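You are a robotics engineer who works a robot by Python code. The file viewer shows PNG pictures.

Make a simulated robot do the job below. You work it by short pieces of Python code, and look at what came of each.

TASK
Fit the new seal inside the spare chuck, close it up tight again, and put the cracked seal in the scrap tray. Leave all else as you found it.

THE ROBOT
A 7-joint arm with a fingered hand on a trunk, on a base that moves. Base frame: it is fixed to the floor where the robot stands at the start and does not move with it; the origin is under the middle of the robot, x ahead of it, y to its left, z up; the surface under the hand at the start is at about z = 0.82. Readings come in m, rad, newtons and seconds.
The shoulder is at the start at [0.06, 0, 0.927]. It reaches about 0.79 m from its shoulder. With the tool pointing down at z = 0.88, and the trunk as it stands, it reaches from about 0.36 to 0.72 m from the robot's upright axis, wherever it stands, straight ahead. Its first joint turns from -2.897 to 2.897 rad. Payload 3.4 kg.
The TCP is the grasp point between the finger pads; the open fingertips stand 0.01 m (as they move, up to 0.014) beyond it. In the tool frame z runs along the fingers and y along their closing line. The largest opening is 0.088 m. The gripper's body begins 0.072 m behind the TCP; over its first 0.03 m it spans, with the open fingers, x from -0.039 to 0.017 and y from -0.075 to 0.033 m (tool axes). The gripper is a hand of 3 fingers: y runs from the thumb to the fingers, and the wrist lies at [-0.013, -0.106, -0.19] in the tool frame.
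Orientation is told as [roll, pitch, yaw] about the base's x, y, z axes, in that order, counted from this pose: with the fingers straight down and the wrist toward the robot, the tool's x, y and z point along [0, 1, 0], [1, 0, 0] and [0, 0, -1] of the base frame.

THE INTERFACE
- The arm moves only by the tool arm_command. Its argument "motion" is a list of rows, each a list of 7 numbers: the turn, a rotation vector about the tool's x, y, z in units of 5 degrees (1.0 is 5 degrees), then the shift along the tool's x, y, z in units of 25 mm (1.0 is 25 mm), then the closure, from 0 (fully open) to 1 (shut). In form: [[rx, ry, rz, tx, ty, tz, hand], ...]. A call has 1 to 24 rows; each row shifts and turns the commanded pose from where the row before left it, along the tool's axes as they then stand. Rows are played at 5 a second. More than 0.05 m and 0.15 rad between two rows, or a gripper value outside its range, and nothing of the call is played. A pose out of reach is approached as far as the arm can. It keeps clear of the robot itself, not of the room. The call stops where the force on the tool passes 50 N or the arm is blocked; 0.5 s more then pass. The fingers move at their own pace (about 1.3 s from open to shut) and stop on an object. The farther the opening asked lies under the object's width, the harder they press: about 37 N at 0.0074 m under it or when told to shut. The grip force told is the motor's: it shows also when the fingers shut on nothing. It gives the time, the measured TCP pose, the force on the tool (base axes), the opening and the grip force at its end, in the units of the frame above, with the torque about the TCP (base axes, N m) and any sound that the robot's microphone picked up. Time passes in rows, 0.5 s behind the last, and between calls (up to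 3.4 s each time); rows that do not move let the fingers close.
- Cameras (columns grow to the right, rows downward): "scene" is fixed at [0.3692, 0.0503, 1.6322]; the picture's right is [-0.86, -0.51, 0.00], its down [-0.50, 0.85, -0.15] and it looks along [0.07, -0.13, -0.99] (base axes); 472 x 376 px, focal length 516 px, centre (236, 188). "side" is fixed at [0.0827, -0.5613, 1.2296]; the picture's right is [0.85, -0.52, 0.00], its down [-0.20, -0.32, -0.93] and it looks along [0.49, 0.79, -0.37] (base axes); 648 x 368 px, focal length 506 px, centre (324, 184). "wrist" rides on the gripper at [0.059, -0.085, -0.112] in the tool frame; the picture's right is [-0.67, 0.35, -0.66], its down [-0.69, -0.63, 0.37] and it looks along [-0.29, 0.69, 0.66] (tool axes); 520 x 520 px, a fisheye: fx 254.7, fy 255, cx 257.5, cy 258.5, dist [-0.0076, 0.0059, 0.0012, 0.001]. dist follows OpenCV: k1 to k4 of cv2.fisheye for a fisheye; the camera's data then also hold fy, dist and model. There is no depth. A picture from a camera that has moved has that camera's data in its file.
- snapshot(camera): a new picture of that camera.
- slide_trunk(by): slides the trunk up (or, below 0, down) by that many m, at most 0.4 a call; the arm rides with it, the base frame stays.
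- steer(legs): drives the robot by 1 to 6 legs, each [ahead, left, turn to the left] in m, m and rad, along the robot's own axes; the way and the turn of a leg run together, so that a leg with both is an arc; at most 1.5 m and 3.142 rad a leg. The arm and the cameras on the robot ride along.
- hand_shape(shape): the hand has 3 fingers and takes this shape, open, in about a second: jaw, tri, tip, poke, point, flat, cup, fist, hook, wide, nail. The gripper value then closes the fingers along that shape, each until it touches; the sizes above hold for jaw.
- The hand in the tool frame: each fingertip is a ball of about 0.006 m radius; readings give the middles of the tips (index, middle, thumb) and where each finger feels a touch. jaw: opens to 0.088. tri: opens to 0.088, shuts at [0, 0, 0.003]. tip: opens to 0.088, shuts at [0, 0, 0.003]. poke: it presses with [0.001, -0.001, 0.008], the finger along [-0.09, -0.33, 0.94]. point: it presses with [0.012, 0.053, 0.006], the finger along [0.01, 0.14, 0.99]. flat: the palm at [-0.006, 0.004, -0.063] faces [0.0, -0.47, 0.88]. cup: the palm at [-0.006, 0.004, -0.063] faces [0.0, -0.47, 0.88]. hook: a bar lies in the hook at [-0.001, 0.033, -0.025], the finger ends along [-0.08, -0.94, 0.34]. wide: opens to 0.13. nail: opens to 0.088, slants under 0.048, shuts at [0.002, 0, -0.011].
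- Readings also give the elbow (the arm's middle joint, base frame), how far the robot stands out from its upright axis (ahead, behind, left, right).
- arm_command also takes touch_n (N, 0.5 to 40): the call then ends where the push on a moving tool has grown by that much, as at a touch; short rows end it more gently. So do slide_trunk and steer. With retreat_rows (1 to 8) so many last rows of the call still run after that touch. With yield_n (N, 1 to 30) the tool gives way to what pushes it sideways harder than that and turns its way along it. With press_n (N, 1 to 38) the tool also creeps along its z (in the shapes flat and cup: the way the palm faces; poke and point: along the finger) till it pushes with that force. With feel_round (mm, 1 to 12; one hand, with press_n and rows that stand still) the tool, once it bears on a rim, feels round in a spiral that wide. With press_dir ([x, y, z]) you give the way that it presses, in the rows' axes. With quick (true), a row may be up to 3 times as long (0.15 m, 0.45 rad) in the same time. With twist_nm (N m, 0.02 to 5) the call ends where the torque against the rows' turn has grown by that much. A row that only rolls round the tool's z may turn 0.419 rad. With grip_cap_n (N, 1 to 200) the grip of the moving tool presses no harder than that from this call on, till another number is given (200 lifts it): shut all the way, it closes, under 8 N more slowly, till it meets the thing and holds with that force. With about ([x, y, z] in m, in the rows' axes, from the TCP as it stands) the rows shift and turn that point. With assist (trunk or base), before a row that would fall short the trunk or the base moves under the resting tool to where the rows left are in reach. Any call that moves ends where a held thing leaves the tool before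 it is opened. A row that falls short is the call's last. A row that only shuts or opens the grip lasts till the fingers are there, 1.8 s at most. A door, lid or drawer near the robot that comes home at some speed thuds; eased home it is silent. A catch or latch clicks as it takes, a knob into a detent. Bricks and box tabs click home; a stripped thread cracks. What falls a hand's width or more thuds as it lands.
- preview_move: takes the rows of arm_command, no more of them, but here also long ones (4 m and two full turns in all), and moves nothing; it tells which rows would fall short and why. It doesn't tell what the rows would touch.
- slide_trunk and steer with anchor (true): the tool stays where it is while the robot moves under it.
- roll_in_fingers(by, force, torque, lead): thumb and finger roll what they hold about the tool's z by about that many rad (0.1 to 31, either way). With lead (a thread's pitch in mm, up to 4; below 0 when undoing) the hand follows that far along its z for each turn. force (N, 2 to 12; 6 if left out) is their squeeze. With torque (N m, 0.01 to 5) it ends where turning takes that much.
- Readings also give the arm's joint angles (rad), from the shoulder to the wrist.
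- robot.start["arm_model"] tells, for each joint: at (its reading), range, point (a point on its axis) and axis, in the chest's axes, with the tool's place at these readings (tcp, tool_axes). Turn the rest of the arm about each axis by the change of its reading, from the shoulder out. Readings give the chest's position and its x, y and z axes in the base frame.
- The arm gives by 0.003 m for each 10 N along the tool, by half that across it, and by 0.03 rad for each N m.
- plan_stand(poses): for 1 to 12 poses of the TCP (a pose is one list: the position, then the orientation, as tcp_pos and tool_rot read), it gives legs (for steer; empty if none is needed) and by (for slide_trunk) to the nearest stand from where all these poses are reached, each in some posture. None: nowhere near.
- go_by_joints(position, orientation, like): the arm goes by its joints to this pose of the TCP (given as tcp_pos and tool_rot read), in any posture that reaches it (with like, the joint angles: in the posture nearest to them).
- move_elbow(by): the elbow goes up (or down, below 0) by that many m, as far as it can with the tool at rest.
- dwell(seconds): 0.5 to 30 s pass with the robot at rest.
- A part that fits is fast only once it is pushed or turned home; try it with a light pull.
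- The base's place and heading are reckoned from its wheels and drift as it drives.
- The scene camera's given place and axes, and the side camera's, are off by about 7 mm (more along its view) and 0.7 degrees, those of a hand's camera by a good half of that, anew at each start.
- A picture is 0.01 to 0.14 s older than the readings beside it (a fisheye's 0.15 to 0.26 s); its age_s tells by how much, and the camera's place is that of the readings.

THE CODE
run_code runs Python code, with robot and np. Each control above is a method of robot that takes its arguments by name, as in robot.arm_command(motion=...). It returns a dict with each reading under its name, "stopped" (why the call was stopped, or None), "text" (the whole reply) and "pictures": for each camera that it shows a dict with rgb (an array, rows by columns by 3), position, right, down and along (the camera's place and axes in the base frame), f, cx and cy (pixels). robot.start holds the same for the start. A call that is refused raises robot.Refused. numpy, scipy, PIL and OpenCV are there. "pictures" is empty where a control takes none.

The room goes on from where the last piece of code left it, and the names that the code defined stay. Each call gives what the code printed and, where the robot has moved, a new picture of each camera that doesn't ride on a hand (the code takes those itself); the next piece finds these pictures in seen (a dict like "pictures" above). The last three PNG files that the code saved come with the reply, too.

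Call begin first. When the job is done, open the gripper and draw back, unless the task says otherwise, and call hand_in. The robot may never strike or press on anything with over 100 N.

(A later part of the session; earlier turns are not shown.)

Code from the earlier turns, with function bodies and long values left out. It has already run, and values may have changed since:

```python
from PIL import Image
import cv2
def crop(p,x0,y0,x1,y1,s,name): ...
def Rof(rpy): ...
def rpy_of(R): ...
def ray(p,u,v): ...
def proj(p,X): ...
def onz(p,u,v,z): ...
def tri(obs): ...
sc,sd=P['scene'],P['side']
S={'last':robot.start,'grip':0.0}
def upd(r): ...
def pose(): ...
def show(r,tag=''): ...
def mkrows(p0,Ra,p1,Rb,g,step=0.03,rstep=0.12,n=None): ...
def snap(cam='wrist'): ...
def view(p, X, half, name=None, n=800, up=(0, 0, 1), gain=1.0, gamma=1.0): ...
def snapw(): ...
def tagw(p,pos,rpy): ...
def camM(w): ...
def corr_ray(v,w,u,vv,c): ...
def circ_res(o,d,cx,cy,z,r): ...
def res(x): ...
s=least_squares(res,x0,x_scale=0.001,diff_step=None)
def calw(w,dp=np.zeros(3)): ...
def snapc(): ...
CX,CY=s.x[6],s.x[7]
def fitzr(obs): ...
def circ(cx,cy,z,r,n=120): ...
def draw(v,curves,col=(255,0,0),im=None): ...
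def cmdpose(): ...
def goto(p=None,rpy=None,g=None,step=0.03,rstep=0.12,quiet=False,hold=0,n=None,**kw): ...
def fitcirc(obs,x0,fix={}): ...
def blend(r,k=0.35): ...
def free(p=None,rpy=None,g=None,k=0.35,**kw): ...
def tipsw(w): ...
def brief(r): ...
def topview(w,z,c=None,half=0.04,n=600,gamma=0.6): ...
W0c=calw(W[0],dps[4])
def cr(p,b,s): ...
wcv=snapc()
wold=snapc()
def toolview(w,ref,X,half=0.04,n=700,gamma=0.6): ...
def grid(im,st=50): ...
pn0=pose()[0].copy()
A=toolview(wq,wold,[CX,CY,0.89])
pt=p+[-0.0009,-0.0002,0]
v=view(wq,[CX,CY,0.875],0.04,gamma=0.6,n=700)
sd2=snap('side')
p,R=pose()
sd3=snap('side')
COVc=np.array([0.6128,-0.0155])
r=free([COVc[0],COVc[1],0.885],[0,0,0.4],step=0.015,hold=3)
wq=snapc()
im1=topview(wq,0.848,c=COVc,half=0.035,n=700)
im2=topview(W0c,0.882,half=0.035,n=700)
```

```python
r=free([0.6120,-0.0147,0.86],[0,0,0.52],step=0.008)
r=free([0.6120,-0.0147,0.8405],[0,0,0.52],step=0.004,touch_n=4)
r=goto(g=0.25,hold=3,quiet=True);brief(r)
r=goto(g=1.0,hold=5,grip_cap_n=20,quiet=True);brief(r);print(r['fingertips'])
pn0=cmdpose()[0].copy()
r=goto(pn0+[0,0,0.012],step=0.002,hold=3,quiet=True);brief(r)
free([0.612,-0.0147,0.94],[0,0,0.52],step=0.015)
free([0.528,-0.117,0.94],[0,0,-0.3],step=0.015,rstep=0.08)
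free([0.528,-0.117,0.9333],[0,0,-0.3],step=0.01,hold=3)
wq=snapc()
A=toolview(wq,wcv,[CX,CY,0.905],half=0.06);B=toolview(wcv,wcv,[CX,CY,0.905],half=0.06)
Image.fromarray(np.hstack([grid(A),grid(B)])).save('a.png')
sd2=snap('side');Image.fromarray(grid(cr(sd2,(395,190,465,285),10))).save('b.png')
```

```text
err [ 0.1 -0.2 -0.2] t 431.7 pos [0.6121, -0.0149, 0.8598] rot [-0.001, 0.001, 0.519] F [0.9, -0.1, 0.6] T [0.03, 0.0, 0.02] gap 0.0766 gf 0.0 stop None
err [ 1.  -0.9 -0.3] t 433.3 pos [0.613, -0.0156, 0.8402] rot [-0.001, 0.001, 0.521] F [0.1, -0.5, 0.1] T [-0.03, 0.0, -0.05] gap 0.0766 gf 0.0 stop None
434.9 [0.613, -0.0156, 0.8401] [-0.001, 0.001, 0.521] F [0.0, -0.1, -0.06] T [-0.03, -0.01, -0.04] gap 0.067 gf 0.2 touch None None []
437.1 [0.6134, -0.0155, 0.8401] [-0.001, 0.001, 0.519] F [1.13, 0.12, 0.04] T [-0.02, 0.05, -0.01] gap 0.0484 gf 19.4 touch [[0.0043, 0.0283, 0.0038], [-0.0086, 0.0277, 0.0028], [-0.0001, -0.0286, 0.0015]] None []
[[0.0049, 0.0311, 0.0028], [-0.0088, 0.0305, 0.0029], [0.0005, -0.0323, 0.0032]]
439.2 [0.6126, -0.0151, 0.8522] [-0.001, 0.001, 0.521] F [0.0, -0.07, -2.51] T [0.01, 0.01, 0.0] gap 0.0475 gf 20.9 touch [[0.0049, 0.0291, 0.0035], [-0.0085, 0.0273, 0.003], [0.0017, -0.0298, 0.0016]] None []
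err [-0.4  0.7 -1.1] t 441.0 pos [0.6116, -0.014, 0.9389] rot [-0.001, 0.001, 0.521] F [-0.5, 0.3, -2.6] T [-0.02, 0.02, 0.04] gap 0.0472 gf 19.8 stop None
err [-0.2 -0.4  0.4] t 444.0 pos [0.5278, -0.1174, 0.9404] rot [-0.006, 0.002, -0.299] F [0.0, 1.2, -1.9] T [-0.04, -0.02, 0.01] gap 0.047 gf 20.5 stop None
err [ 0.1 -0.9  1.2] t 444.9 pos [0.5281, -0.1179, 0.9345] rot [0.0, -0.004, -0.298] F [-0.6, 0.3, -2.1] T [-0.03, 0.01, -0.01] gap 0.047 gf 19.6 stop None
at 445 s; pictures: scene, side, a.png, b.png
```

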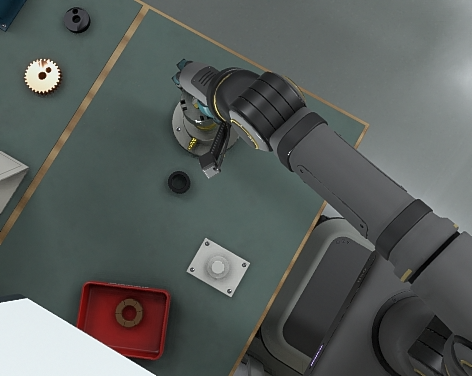

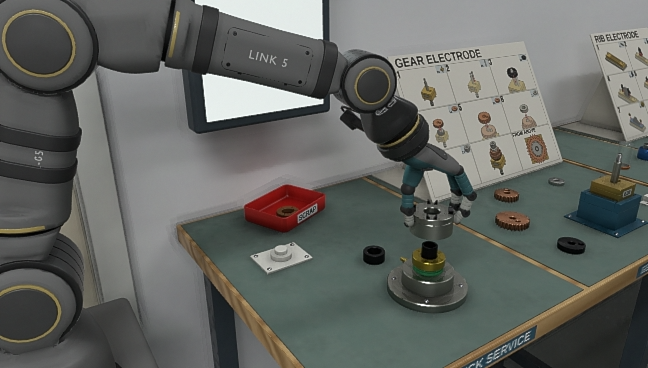

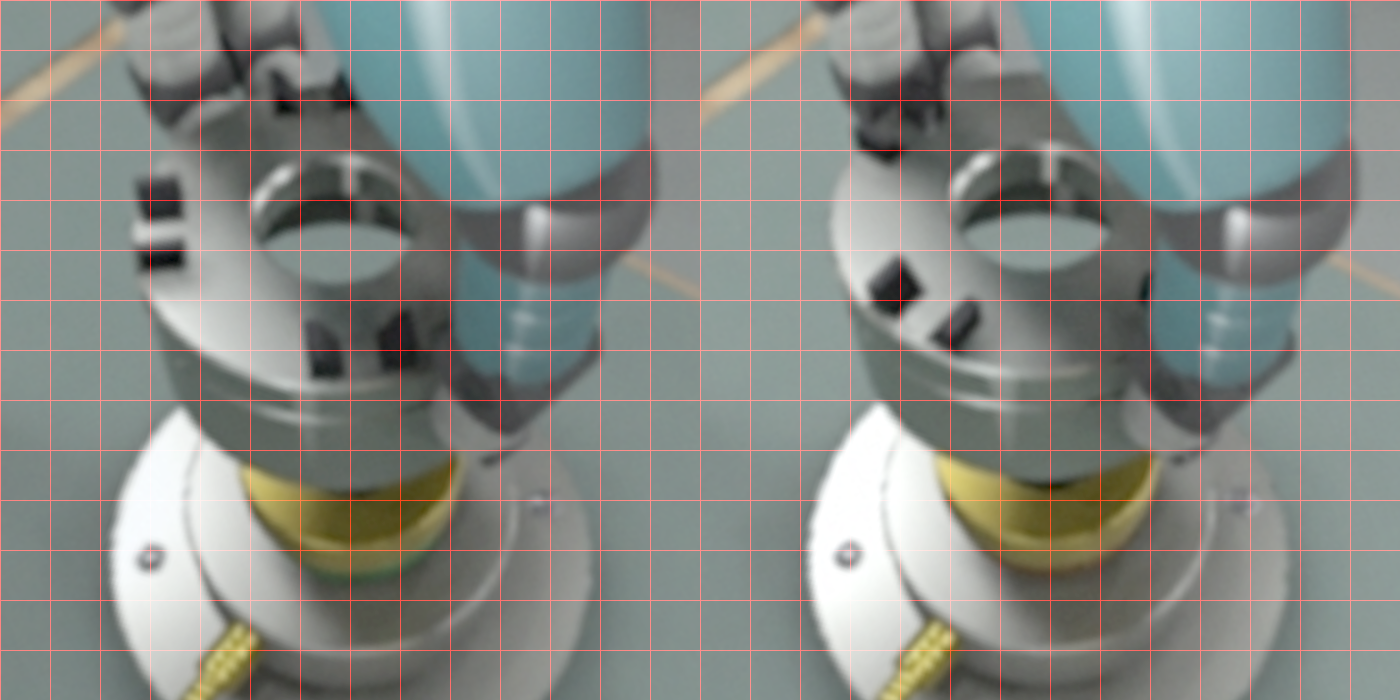

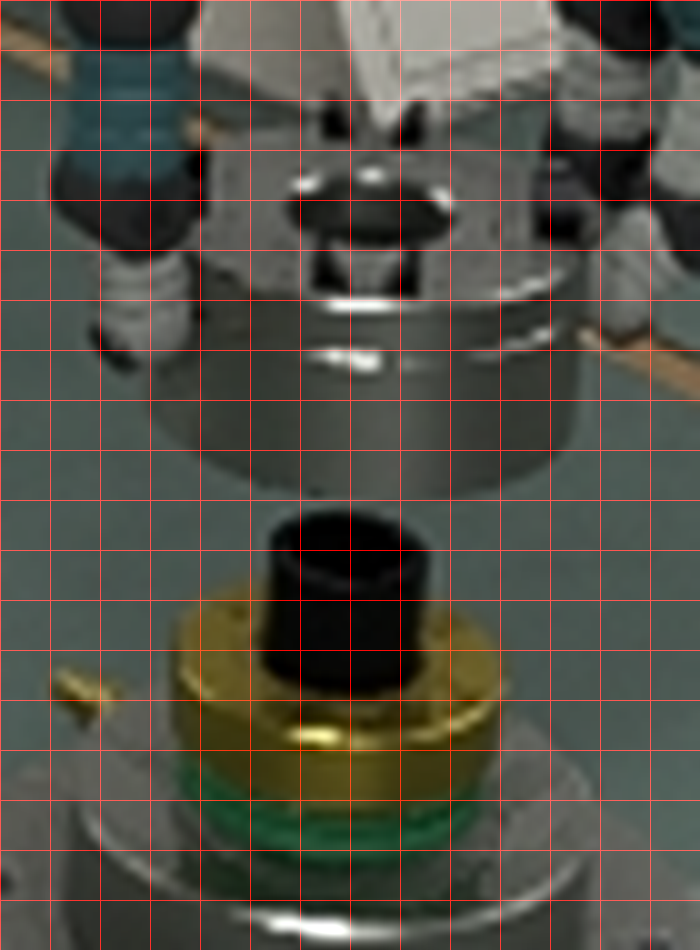

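```python
r=free([0.528,-0.117,0.915],[0,0,-0.3],step=0.004,touch_n=3,hold=3);brief(r)
wq=snapc()
zt=r['tcp_pos'][2]+0.0078
im1=topview(wq,zt,half=0.04,n=700);k=700/0.08
cv2.circle(im1,(350,350),int(0.0288*k),(255,0,0),1);cv2.circle(im1,(350,350),int(0.0115*k),(255,0,0),1)
im2=topview(wq,0.854,half=0.06,n=700);k=700/0.12
cv2.circle(im2,(350,350),int(0.0352*k),(255,0,0),1)
im3=topview(wq,0.8321,half=0.06,n=700)
for i in range(4):
    a=s.x[12]+i*np.pi/2;cv2.circle(im3,(int(350-0.0461*np.sin(a)*k),int(350-0.0461*np.cos(a)*k)),14,(255,0,0),1)
Image.fromarray(im1).save('a.png');Image.fromarray(np.hstack([im2,im3])).save('c.png')
sd2=snap('side');Image.fromarray(grid(cr(sd2,(395,200,465,295),10))).save('b.png')
```

```text
err [ 0.8  0.9 -0.8] t 446.7 pos [0.5288, -0.1161, 0.9142] rot [0.001, -0.004, -0.298] F [0.4, 0.1, -3.4] T [-0.01, 0.01, -0.01] gap 0.0472 gf 20.4 stop None
446.7 [0.5288, -0.1161, 0.9142] [0.001, -0.004, -0.298] F [0.06, -0.01, -3.18] T [-0.01, 0.01, -0.01] gap 0.0472 gf 20.4 touch [[0.004, 0.0283, 0.0034], [-0.0077, 0.0269, 0.003], [0.0005, -0.0285, 0.0021]] None []
at 447 s; pictures: scene, side, a.png, c.png, b.png
```

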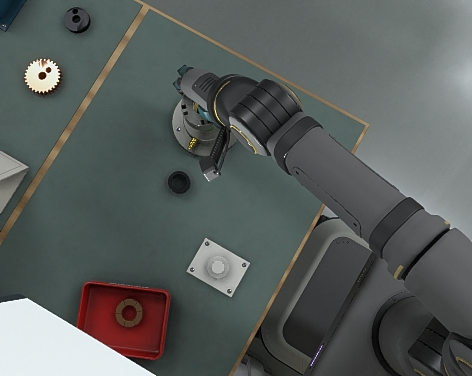

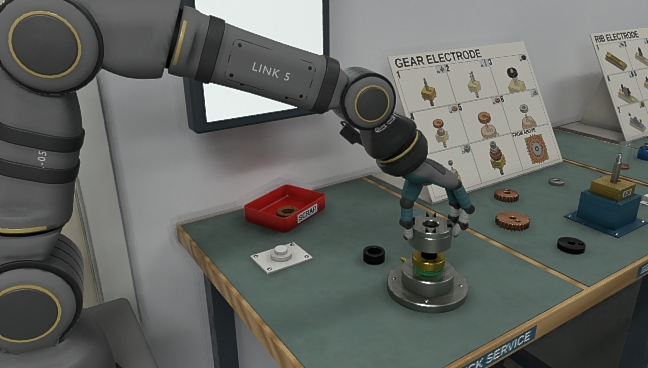

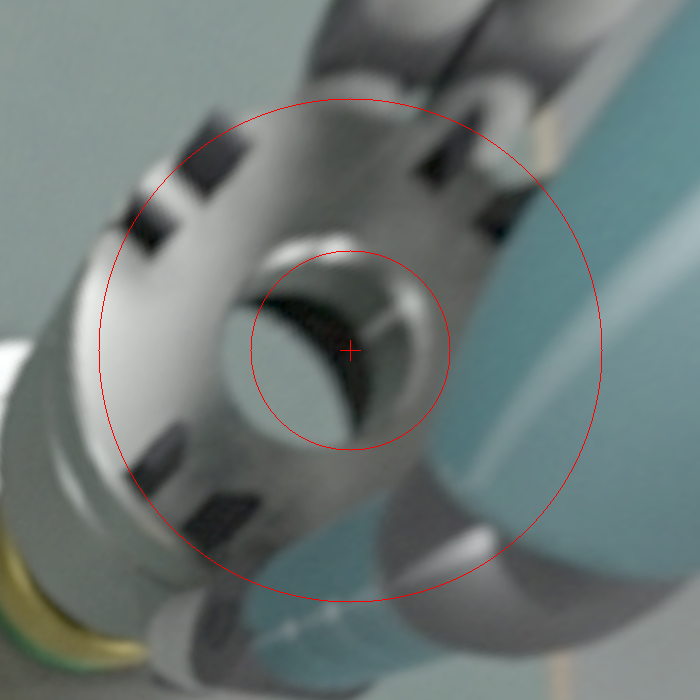

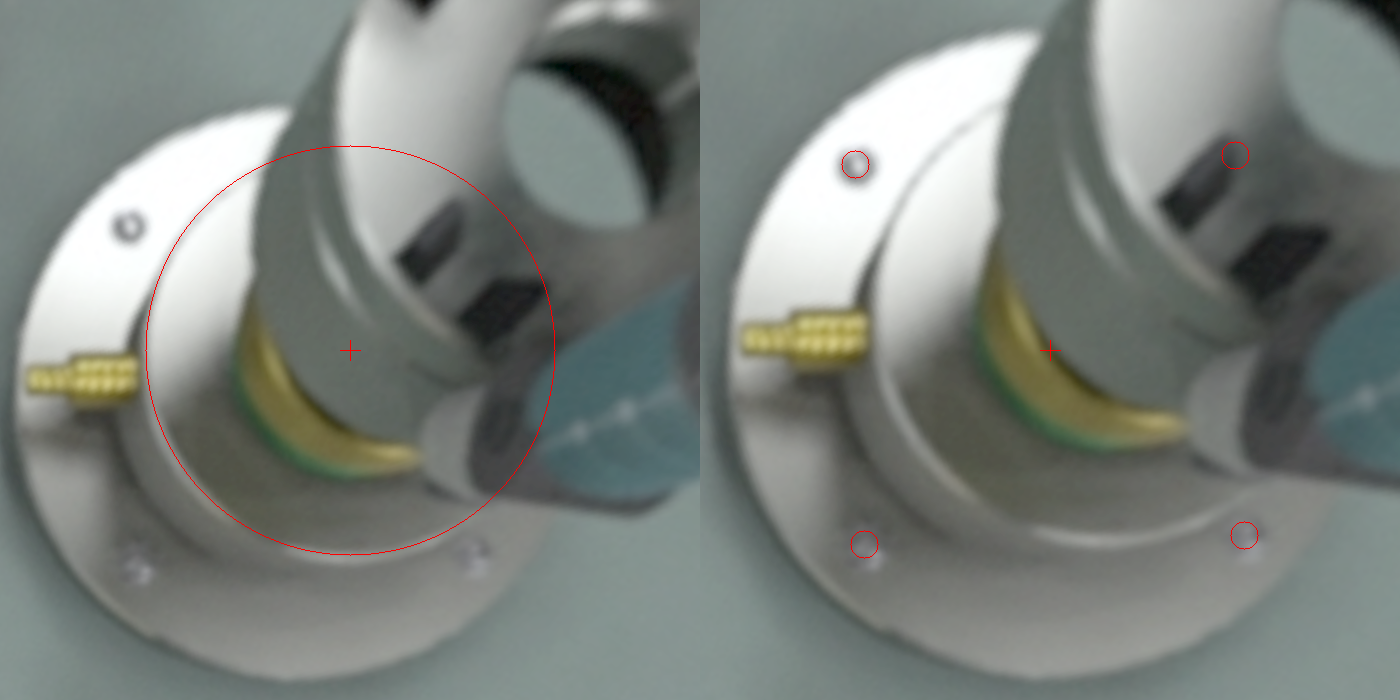

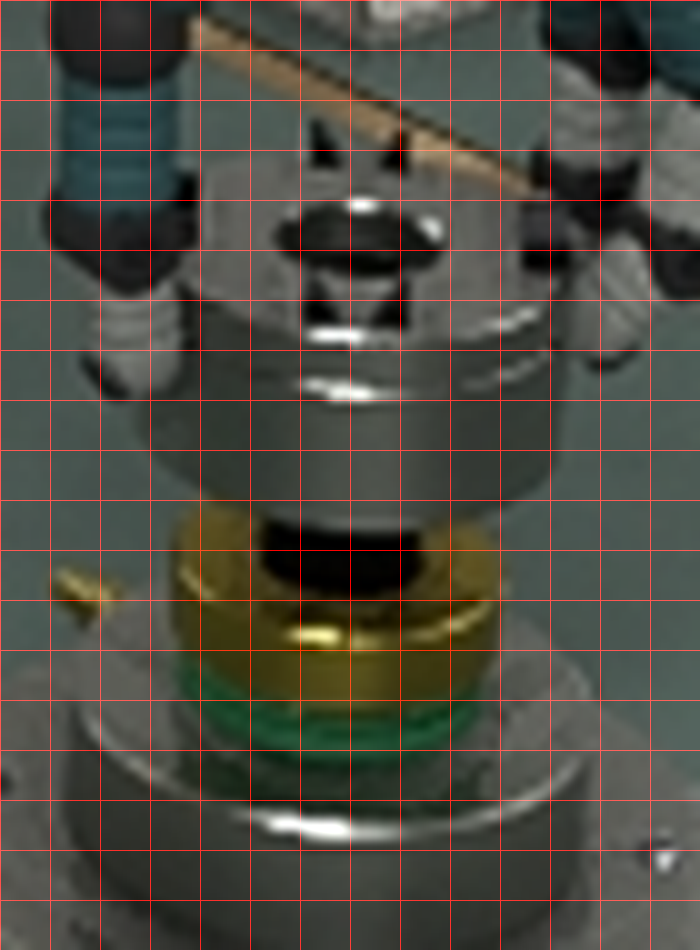

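```python
p,R=cmdpose();pt=p+[-0.0016,-0.0020,0]
r=goto(pt,hold=2,quiet=True)
r=goto([pt[0],pt[1],0.8935],step=0.002,touch_n=3,hold=3,quiet=True);brief(r)
wq=snapc()
zt=r['tcp_pos'][2]+0.0078
im1=topview(wq,zt,half=0.04,n=700);k=700/0.08
cv2.circle(im1,(350,350),int(0.0288*k),(255,0,0),1);cv2.circle(im1,(350,350),int(0.0115*k),(255,0,0),1)
im2=topview(wq,0.854,half=0.06,n=700);k=700/0.12
cv2.circle(im2,(350,350),int(0.0352*k),(255,0,0),1)
Image.fromarray(np.hstack([im1,im2])).save('a.png')
v=view(wq,[CX,CY,0.89],0.04,gamma=0.6,n=700);Image.fromarray(grid(v['rgb'])).save('c.png')
sd2=snap('side');Image.fromarray(grid(cr(sd2,(395,220,465,295),10))).save('b.png')
```

```text
450.4 [0.5274, -0.1199, 0.8951] [0.001, -0.004, -0.298] F [0.1, 0.17, -3.18] T [-0.06, 0.01, -0.02] gap 0.0464 gf 20.1 touch [[0.0053, 0.0291, 0.0035], [-0.0088, 0.0269, 0.0033], [0.0023, -0.0297, 0.0017]] None []
at 450 s; pictures: scene, side, a.png, c.png, b.png
```

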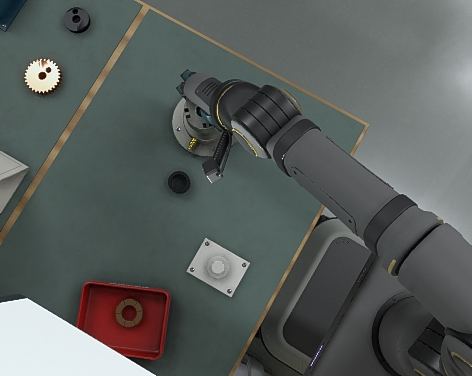

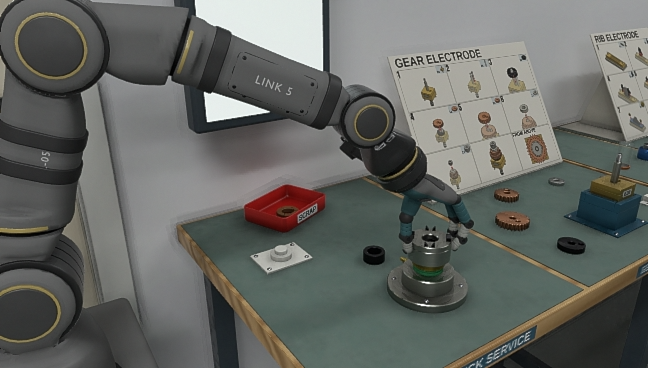

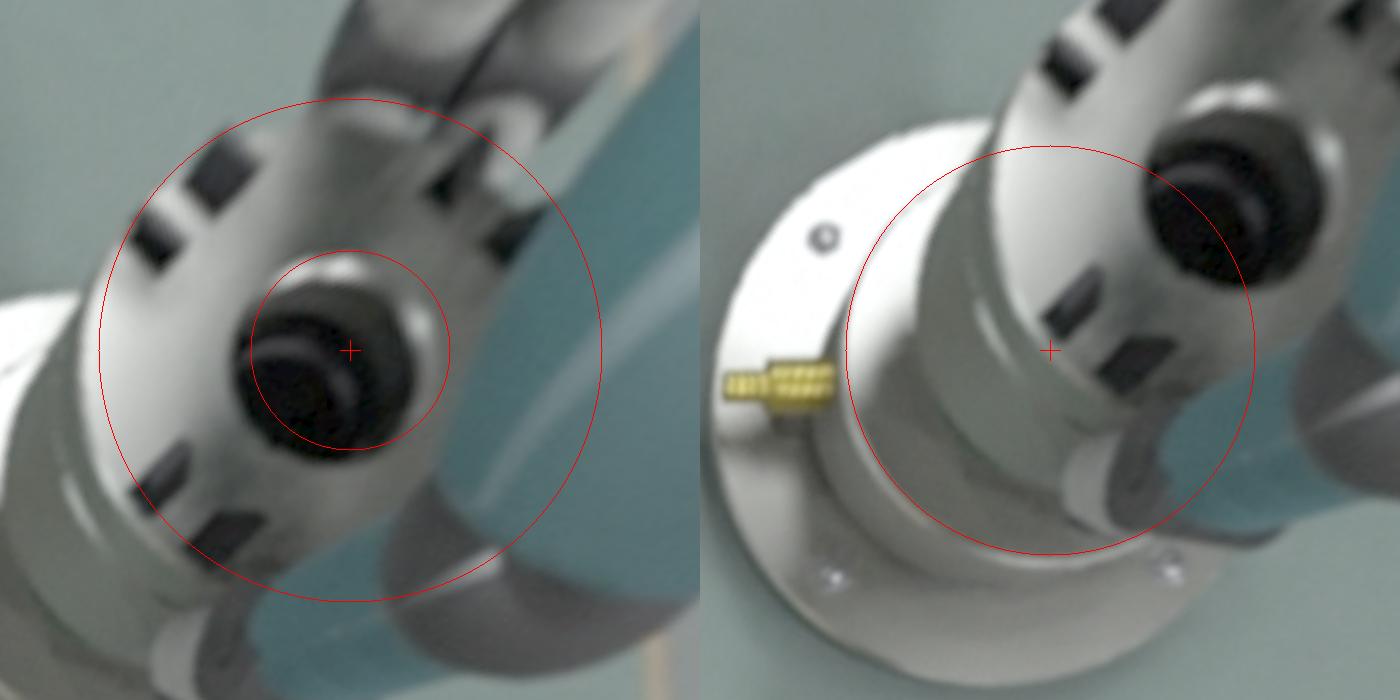

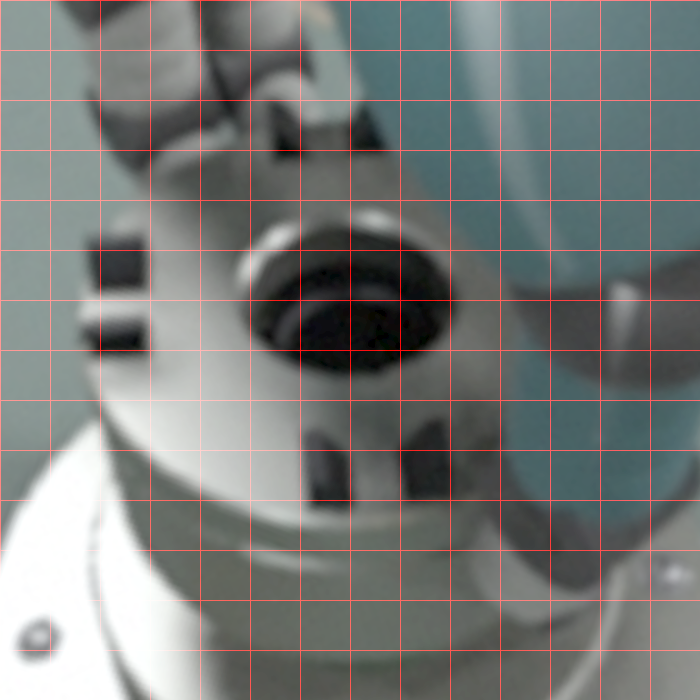

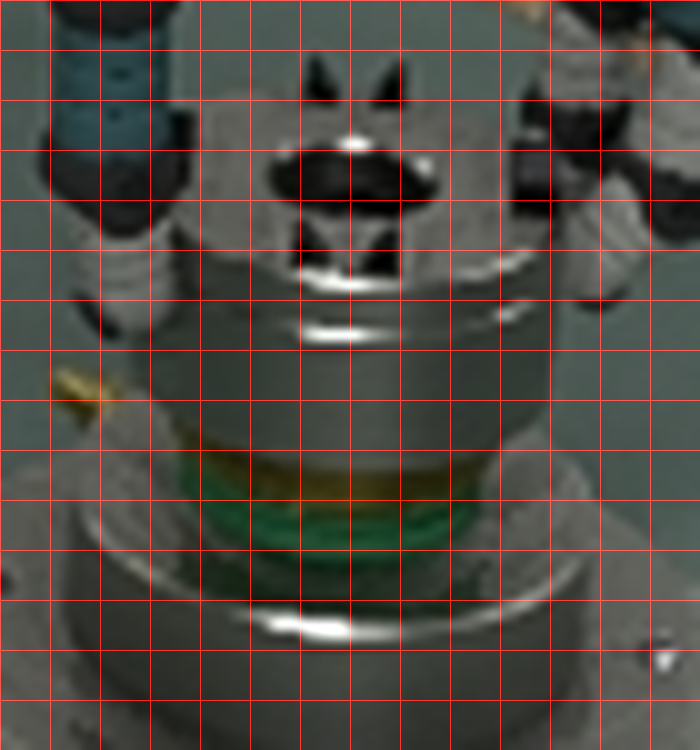

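```python
p,R=cmdpose();pt=p+[-0.0007,-0.0005,0]
r=goto(pt,hold=2,quiet=True)
r=goto([pt[0],pt[1],0.881],step=0.001,touch_n=3,hold=3,quiet=True);brief(r)
if not r['stopped']:
    r=goto([pt[0],pt[1],0.866],step=0.0007,touch_n=5,quiet=True);brief(r)
r=upd(robot.dwell(seconds=0.6));brief(r)
wq=snapc();v=view(wq,[CX,CY,0.875],0.045,gamma=0.6,n=700);Image.fromarray(v['rgb']).save('a.png')
sd2=snap('side');Image.fromarray(np.hstack([grid(cr(sd2,(395,220,465,295),9)),grid(cr(sd,(395,220,465,295),9))])).save('b.png')
```

```text
452.9 [0.5278, -0.1183, 0.8902] [0.001, -0.005, -0.298] F [1.3, -0.2, -3.2] T [0.0, -0.02, 0.0] gap 0.0479 gf 19.9 touch [[0.0036, 0.0291, 0.0028], [-0.0074, 0.0275, 0.0031], [-0.0004, -0.0291, 0.0019]] stopped in row 7: the force on the tool changed by as much as was asked; the commanded pose now lies on the row's line, as far along as the tool got []
453.5 [0.5277, -0.1188, 0.8903] [0.001, -0.005, -0.298] F [1.58, 0.49, -1.78] T [0.0, -0.02, 0.02] gap 0.0475 gf 20.0 touch [[0.0041, 0.0294, 0.0028], [-0.0087, 0.0266, 0.003], [-0.0002, -0.0286, 0.0019]] None []
at 454 s; pictures: scene, side, a.png, b.png
```

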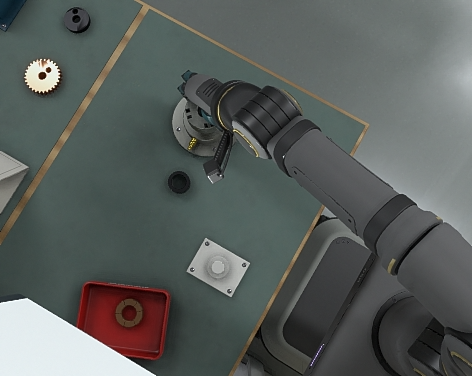

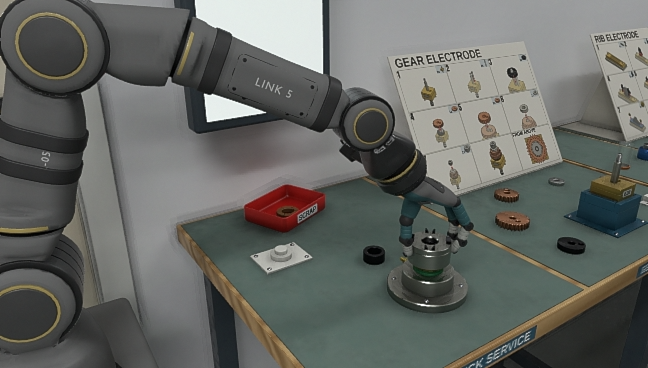

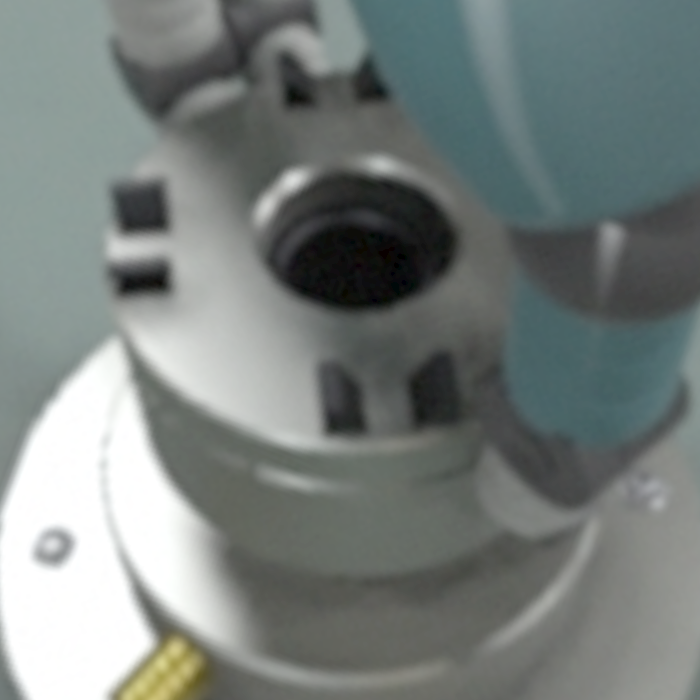

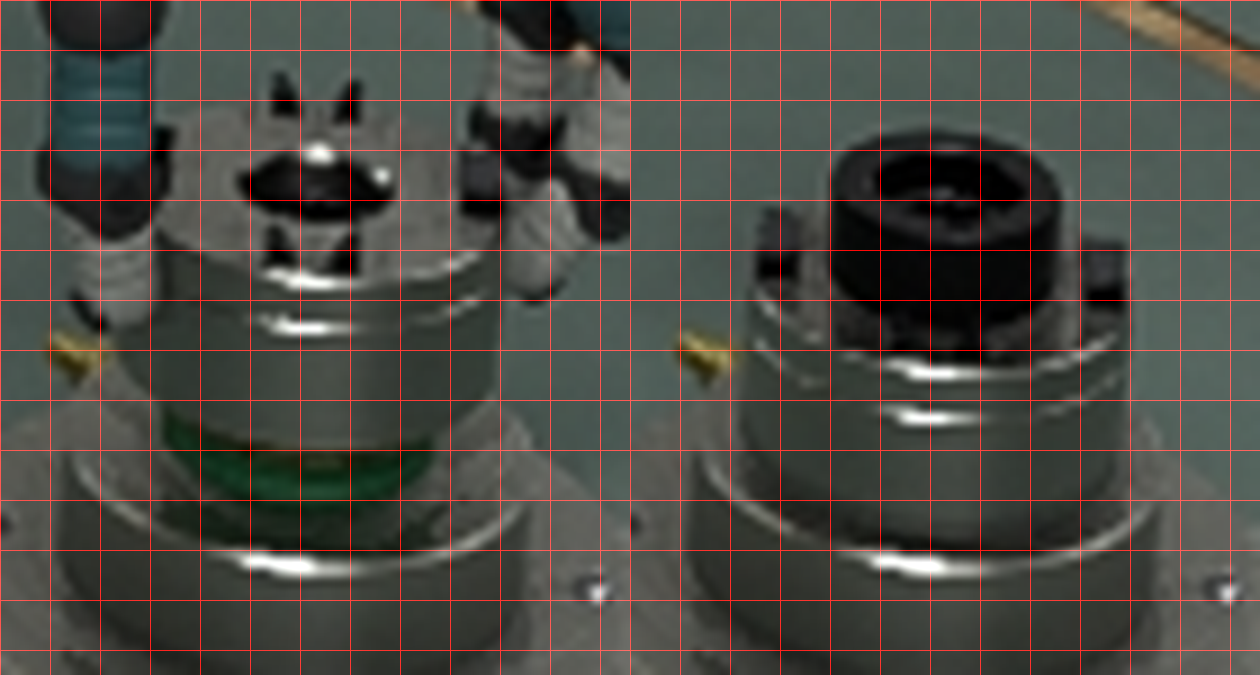

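```python
def rel(d,n=1,hold=0,**kw):
    R=pose()[1];t=R.T@np.array(d,float)/n/0.025
    r=upd(robot.arm_command(motion=[[0,0,0,*map(float,t),S['grip']]]*n+[[0,0,0,0,0,0,S['grip']]]*hold,**kw));S['cmd']=None;return r
r=rel([0.0008,0.0002,0.0005],hold=3);brief(r)
r=rel([0,0,-0.009],n=12,hold=3,touch_n=4);brief(r)
if not r['stopped']:
    r=rel([0,0,-0.013],n=18,touch_n=5);brief(r)
r=upd(robot.dwell(seconds=0.6));brief(r)
wq=snapc();v=view(wq,[CX,CY,0.875],0.045,gamma=0.6,n=700);Image.fromarray(v['rgb']).save('a.png')
sd2=snap('side');Image.fromarray(np.hstack([grid(cr(sd2,(395,220,465,295),9)),grid(cr(sd,(395,220,465,295),9))])).save('b.png')
```

```text
454.7 [0.527, -0.1183, 0.8917] [0.001, -0.004, -0.298] F [0.64, 0.27, -3.02] T [0.02, -0.01, -0.02] gap 0.0476 gf 19.8 touch [[0.0042, 0.0281, 0.0031], [-0.008, 0.0271, 0.0041], [-0.0003, -0.0299, 0.0017]] None []
458.6 [0.5283, -0.119, 0.8829] [0.001, -0.004, -0.298] F [0.68, -0.16, -2.71] T [0.0, -0.01, 0.01] gap 0.047 gf 19.4 touch [[0.0031, 0.029, 0.0033], [-0.0084, 0.0273, 0.0039], [0.0004, -0.0292, 0.0018]] None []
462.6 [0.5274, -0.119, 0.8747] [0.001, -0.005, -0.298] F [0.8, -0.8, -1.2] T [-0.01, -0.05, 0.0] gap 0.0468 gf 20.0 touch [[0.004, 0.0292, 0.003], [-0.0077, 0.028, 0.0028], [0.0, -0.0287, 0.0024]] stopped in row 17: the force on the tool changed by as much as was asked; the commanded pose now lies on the row's line, as far along as the tool got []
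463.2 [0.5274, -0.119, 0.8748] [0.001, -0.005, -0.298] F [1.84, -0.2, -1.2] T [0.0, -0.04, -0.01] gap 0.0468 gf 19.6 touch [[0.0046, 0.0292, 0.0036], [-0.0079, 0.0281, 0.0029], [0.0004, -0.029, 0.0012]] None []
at 463 s; pictures: scene, side, a.png, b.png
```

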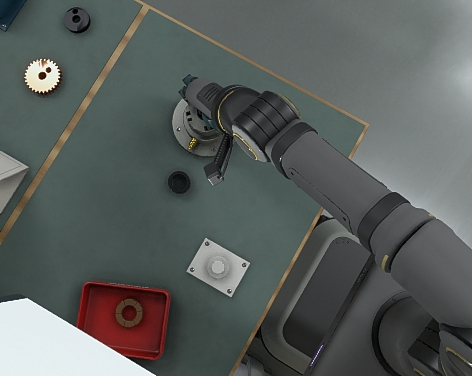

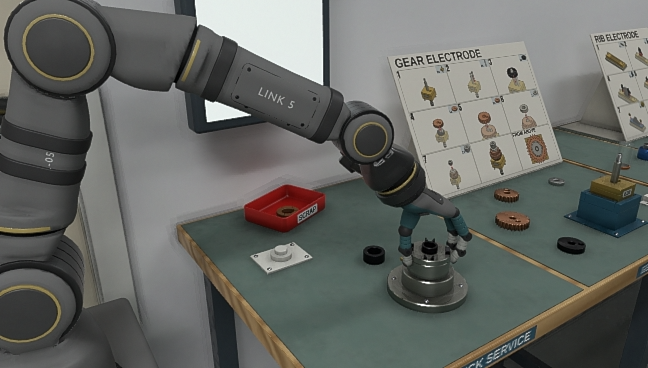

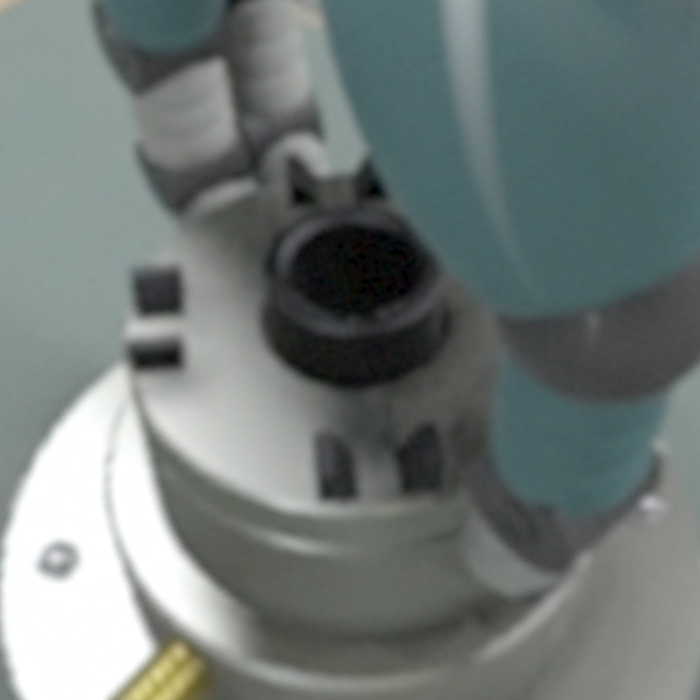

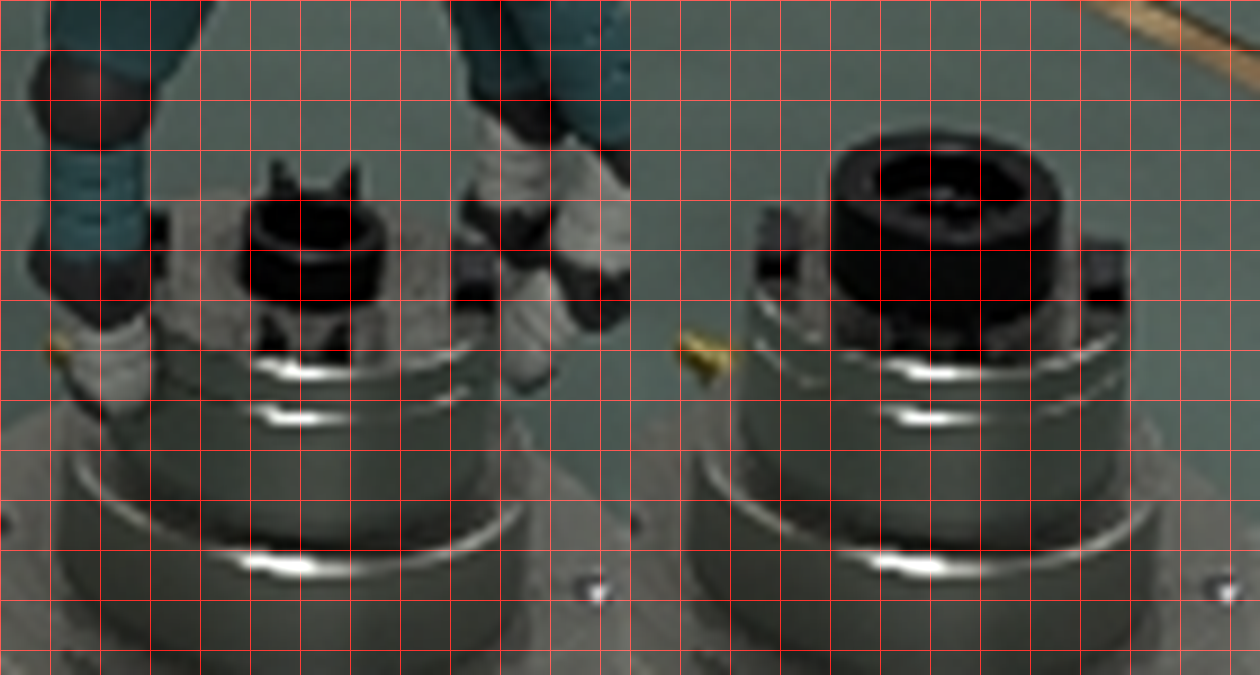

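```python
r=rel([0,0,-0.001],n=2,hold=2);brief(r)
r=goto(g=0.2,hold=4,quiet=True);brief(r)
p,R=pose();S['cmd']=None
r=free([p[0],p[1],0.90],[0,0,-0.3],step=0.005,touch_n=4)
r=free([p[0],p[1],0.925],[0,0,-0.3],step=0.01)
sd3=snap('side');Image.fromarray(np.hstack([grid(cr(sd3,(395,220,465,295),9)),grid(cr(sd,(395,220,465,295),9))])).save('b.png')
NUTc=np.array([0.5147,-0.0122])
r=free([NUTc[0],NUTc[1],0.925],[0,0,-0.3],g=0.45)
r=free([NUTc[0]+0.001,NUTc[1],0.868],[0,0,-0.3],step=0.015,hold=3)
wq=snapc()
im1=topview(wq,0.8355,c=NUTc,half=0.035,n=700)
cv2.circle(im1,(350,350),168,(255,0,0),1);cv2.circle(im1,(350,350),110,(255,0,0),1)
Image.fromarray(im1).save('a.png')
```

```text
464.0 [0.5273, -0.1191, 0.8746] [0.002, -0.007, -0.298] F [3.22, 0.03, -0.31] T [-0.01, -0.05, 0.03] gap 0.0468 gf 20.1 touch [[0.0036, 0.0291, 0.003], [-0.0086, 0.0284, 0.0028], [0.0005, -0.028, 0.0017]] None []
466.9 [0.5273, -0.1186, 0.8748] [0.002, -0.005, -0.299] F [0.45, -0.27, -0.37] T [0.03, -0.01, 0.02] gap 0.0723 gf 0.0 touch None None []
err [-1.7 -1.  -1.1] t 468.6 pos [0.5256, -0.1196, 0.8989] rot [0.0, 0.006, -0.298] F [0.3, 0.2, 0.3] T [-0.01, 0.01, -0.02] gap 0.0723 gf 0.1 stop None
err [0.5 0.4 0.1] t 470.5 pos [0.5278, -0.1182, 0.9251] rot [0.0, 0.006, -0.298] F [0.0, -0.5, 0.5] T [0.02, 0.0, 0.04] gap 0.0723 gf 0.1 stop None
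err [0.9 1.7 1.4] t 472.1 pos [0.5156, -0.0105, 0.9264] rot [0.001, 0.004, -0.306] F [0.0, 0.1, 0.2] T [0.0, 0.0, 0.0] gap 0.0481 gf 0.1 stop None
err [-0.3 -0.2 -2. ] t 473.5 pos [0.5154, -0.0124, 0.866] rot [0.001, 0.004, -0.306] F [0.0, 0.0, 0.4] T [-0.01, 0.0, 0.01] gap 0.0481 gf 0.0 stop None
at 474 s; pictures: scene, side, b.png, a.png
```

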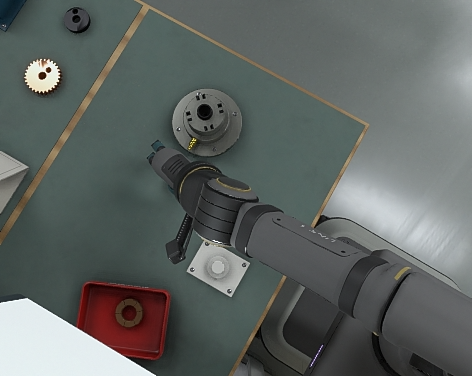

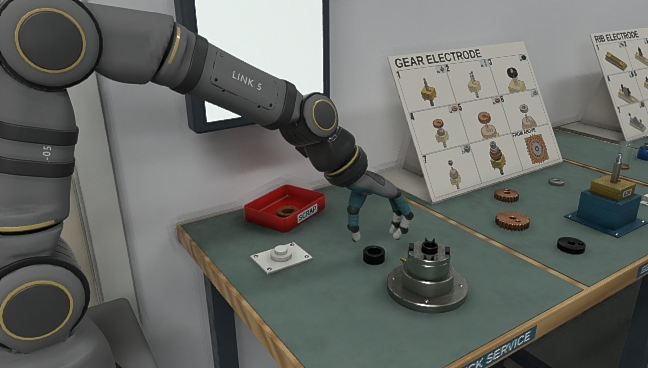

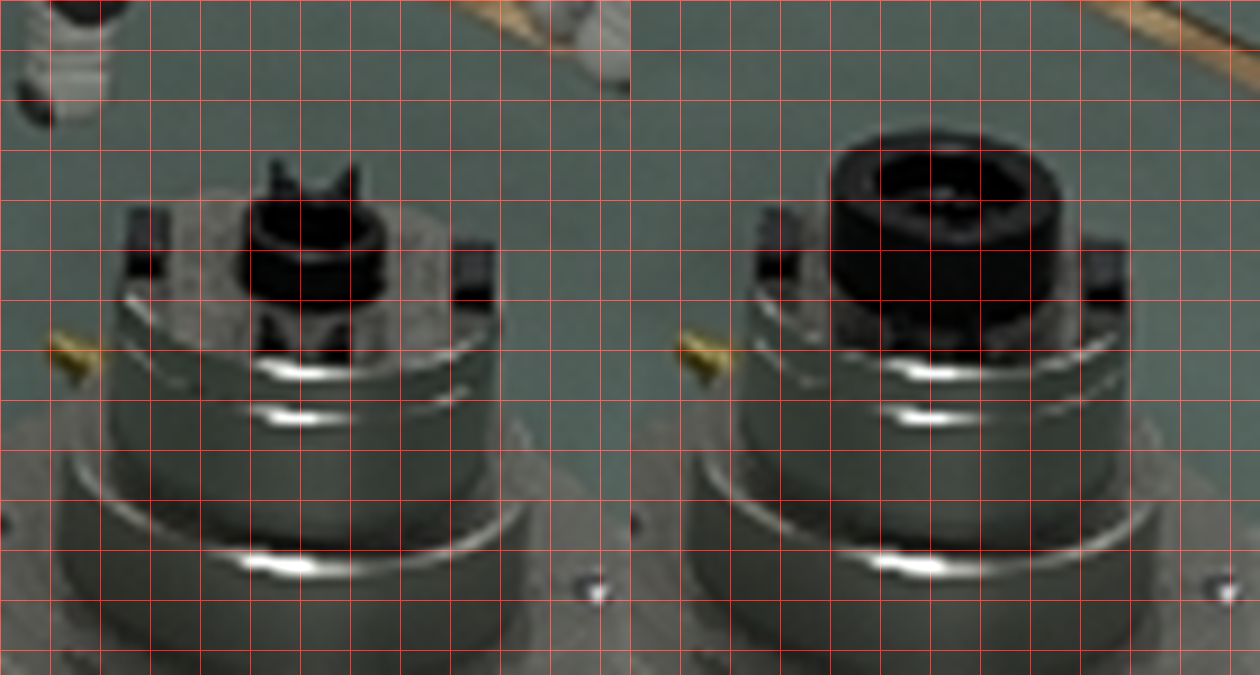

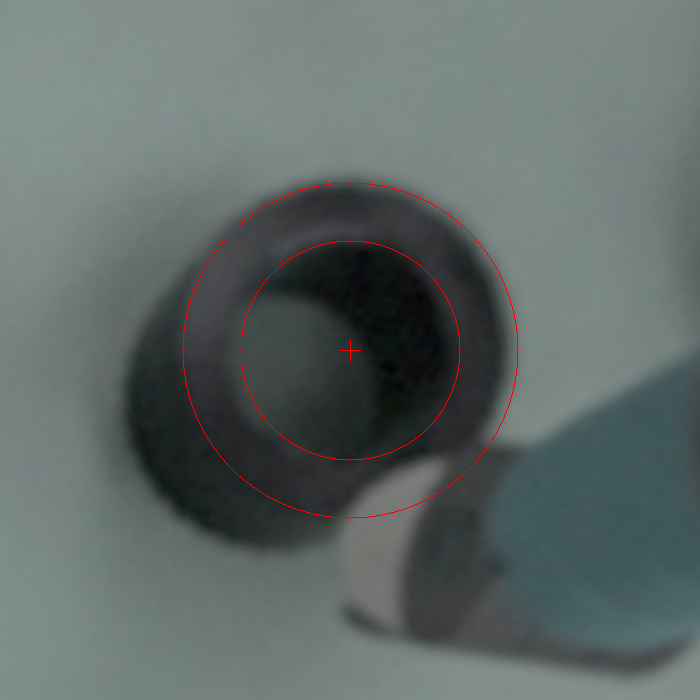

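```python
r=free([0.5160,-0.0112,0.848],[0,0,-0.3],step=0.008)
r=free([0.5160,-0.0112,0.8352],[0,0,-0.3],step=0.004,touch_n=4)
r=goto(g=0.54,hold=3,quiet=True);brief(r)
r=goto(g=1.0,hold=5,grip_cap_n=14,quiet=True);brief(r);print(r['fingertips'])
pn0=cmdpose()[0].copy();print(pn0)
r=goto(pn0+[0,0,0.012],step=0.002,hold=3,quiet=True);brief(r)
free([0.516,-0.012,0.93],[0,0,-0.3],step=0.015)
free([0.5295,-0.1172,0.93],[0,0,-0.3],step=0.015)
free([0.5295,-0.1172,0.92],[0,0,-0.3],step=0.01)
r=free([0.5295,-0.1172,0.9105],[0,0,-0.3],step=0.005,hold=3,touch_n=3);brief(r)
wq=snapc()
zt=r['tcp_pos'][2]+0.0003
im1=topview(wq,zt,half=0.035,n=700);k=700/0.07
cv2.circle(im1,(350,350),int(0.0168*k),(255,0,0),1);cv2.circle(im1,(350,350),int(0.011*k),(255,0,0),1)
im2=topview(wq,0.854,half=0.06,n=700);k=700/0.12
cv2.circle(im2,(350,350),int(0.0352*k),(255,0,0),1)
Image.fromarray(np.hstack([im1,im2])).save('a.png')
v=view(wq,[CX,CY,0.895],0.035,gamma=0.5,n=700);Image.fromarray(grid(v['rgb'])).save('c.png')
sd2=snap('side');Image.fromarray(grid(cr(sd2,(400,215,460,280),11))).save('b.png')
```

```text
err [-0.4 -0.8 -1. ] t 474.6 pos [0.5156, -0.012, 0.847] rot [-0.008, -0.003, -0.297] F [0.4, -0.2, -0.8] T [0.0, 0.02, -0.01] gap 0.0481 gf 0.1 stop None
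err [ 1.  -1.4 -0.8] t 476.0 pos [0.517, -0.0126, 0.8344] rot [-0.001, 0.001, -0.296] F [0.0, 0.0, 0.0] T [0.0, 0.0, -0.02] gap 0.0481 gf 0.2 stop None
477.4 [0.5169, -0.0125, 0.8344] [-0.001, 0.001, -0.296] F [-0.33, 0.04, -0.16] T [-0.03, 0.01, 0.0] gap 0.0407 gf 0.0 touch None None []
479.2 [0.5169, -0.0126, 0.8343] [-0.001, 0.001, -0.296] F [-0.21, 0.16, 0.14] T [-0.04, -0.01, -0.02] gap 0.0298 gf 9.6 touch [[0.0046, 0.0168, 0.0038], [-0.0083, 0.0169, 0.0026], [-0.0006, -0.0164, 0.0024]] None []
[[0.0045, 0.0207, 0.0027], [-0.0088, 0.0208, 0.0028], [0.0002, -0.0201, 0.0021]]
[ 0.5163 -0.0117  0.8349]
481.3 [0.5169, -0.0104, 0.8466] [-0.001, 0.001, -0.296] F [-0.16, -0.41, -0.47] T [-0.02, 0.0, -0.02] gap 0.0298 gf 10.1 touch [[0.0037, 0.0166, 0.0032], [-0.0073, 0.0169, 0.0032], [0.0001, -0.0155, 0.0019]] None []
err [-1.   1.  -1.4] t 483.1 pos [0.515, -0.011, 0.9286] rot [-0.001, 0.001, -0.296] F [0.6, -0.6, -0.9] T [0.03, -0.01, 0.0] gap 0.0279 gf 13.5 stop None
err [0.9 0.5 0.6] t 485.3 pos [0.5304, -0.1167, 0.9306] rot [0.002, 0.002, -0.303] F [-0.1, 0.1, -0.9] T [0.01, 0.0, -0.01] gap 0.028 gf 13.8 stop None
err [-1.1 -1.6  0.2] t 486.2 pos [0.5284, -0.1188, 0.9202] rot [-0.001, 0.002, -0.306] F [-0.6, -0.2, -0.3] T [0.03, -0.01, 0.0] gap 0.0281 gf 14.1 stop None
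err [ 1.  -0.3 -0.5] t 487.4 pos [0.5305, -0.1175, 0.91] rot [-0.001, 0.002, -0.306] F [-0.6, 0.5, 0.2] T [0.0, 0.0, 0.03] gap 0.0281 gf 14.2 stop None
487.4 [0.5305, -0.1175, 0.91] [-0.001, 0.002, -0.306] F [0.17, -0.11, -0.8] T [0.0, 0.0, 0.03] gap 0.0281 gf 14.2 touch [[0.005, 0.0179, 0.0029], [-0.008, 0.0174, 0.0032], [-0.0007, -0.0156, 0.0031]] None []
at 487 s; pictures: scene, side, a.png, c.png, b.png
```

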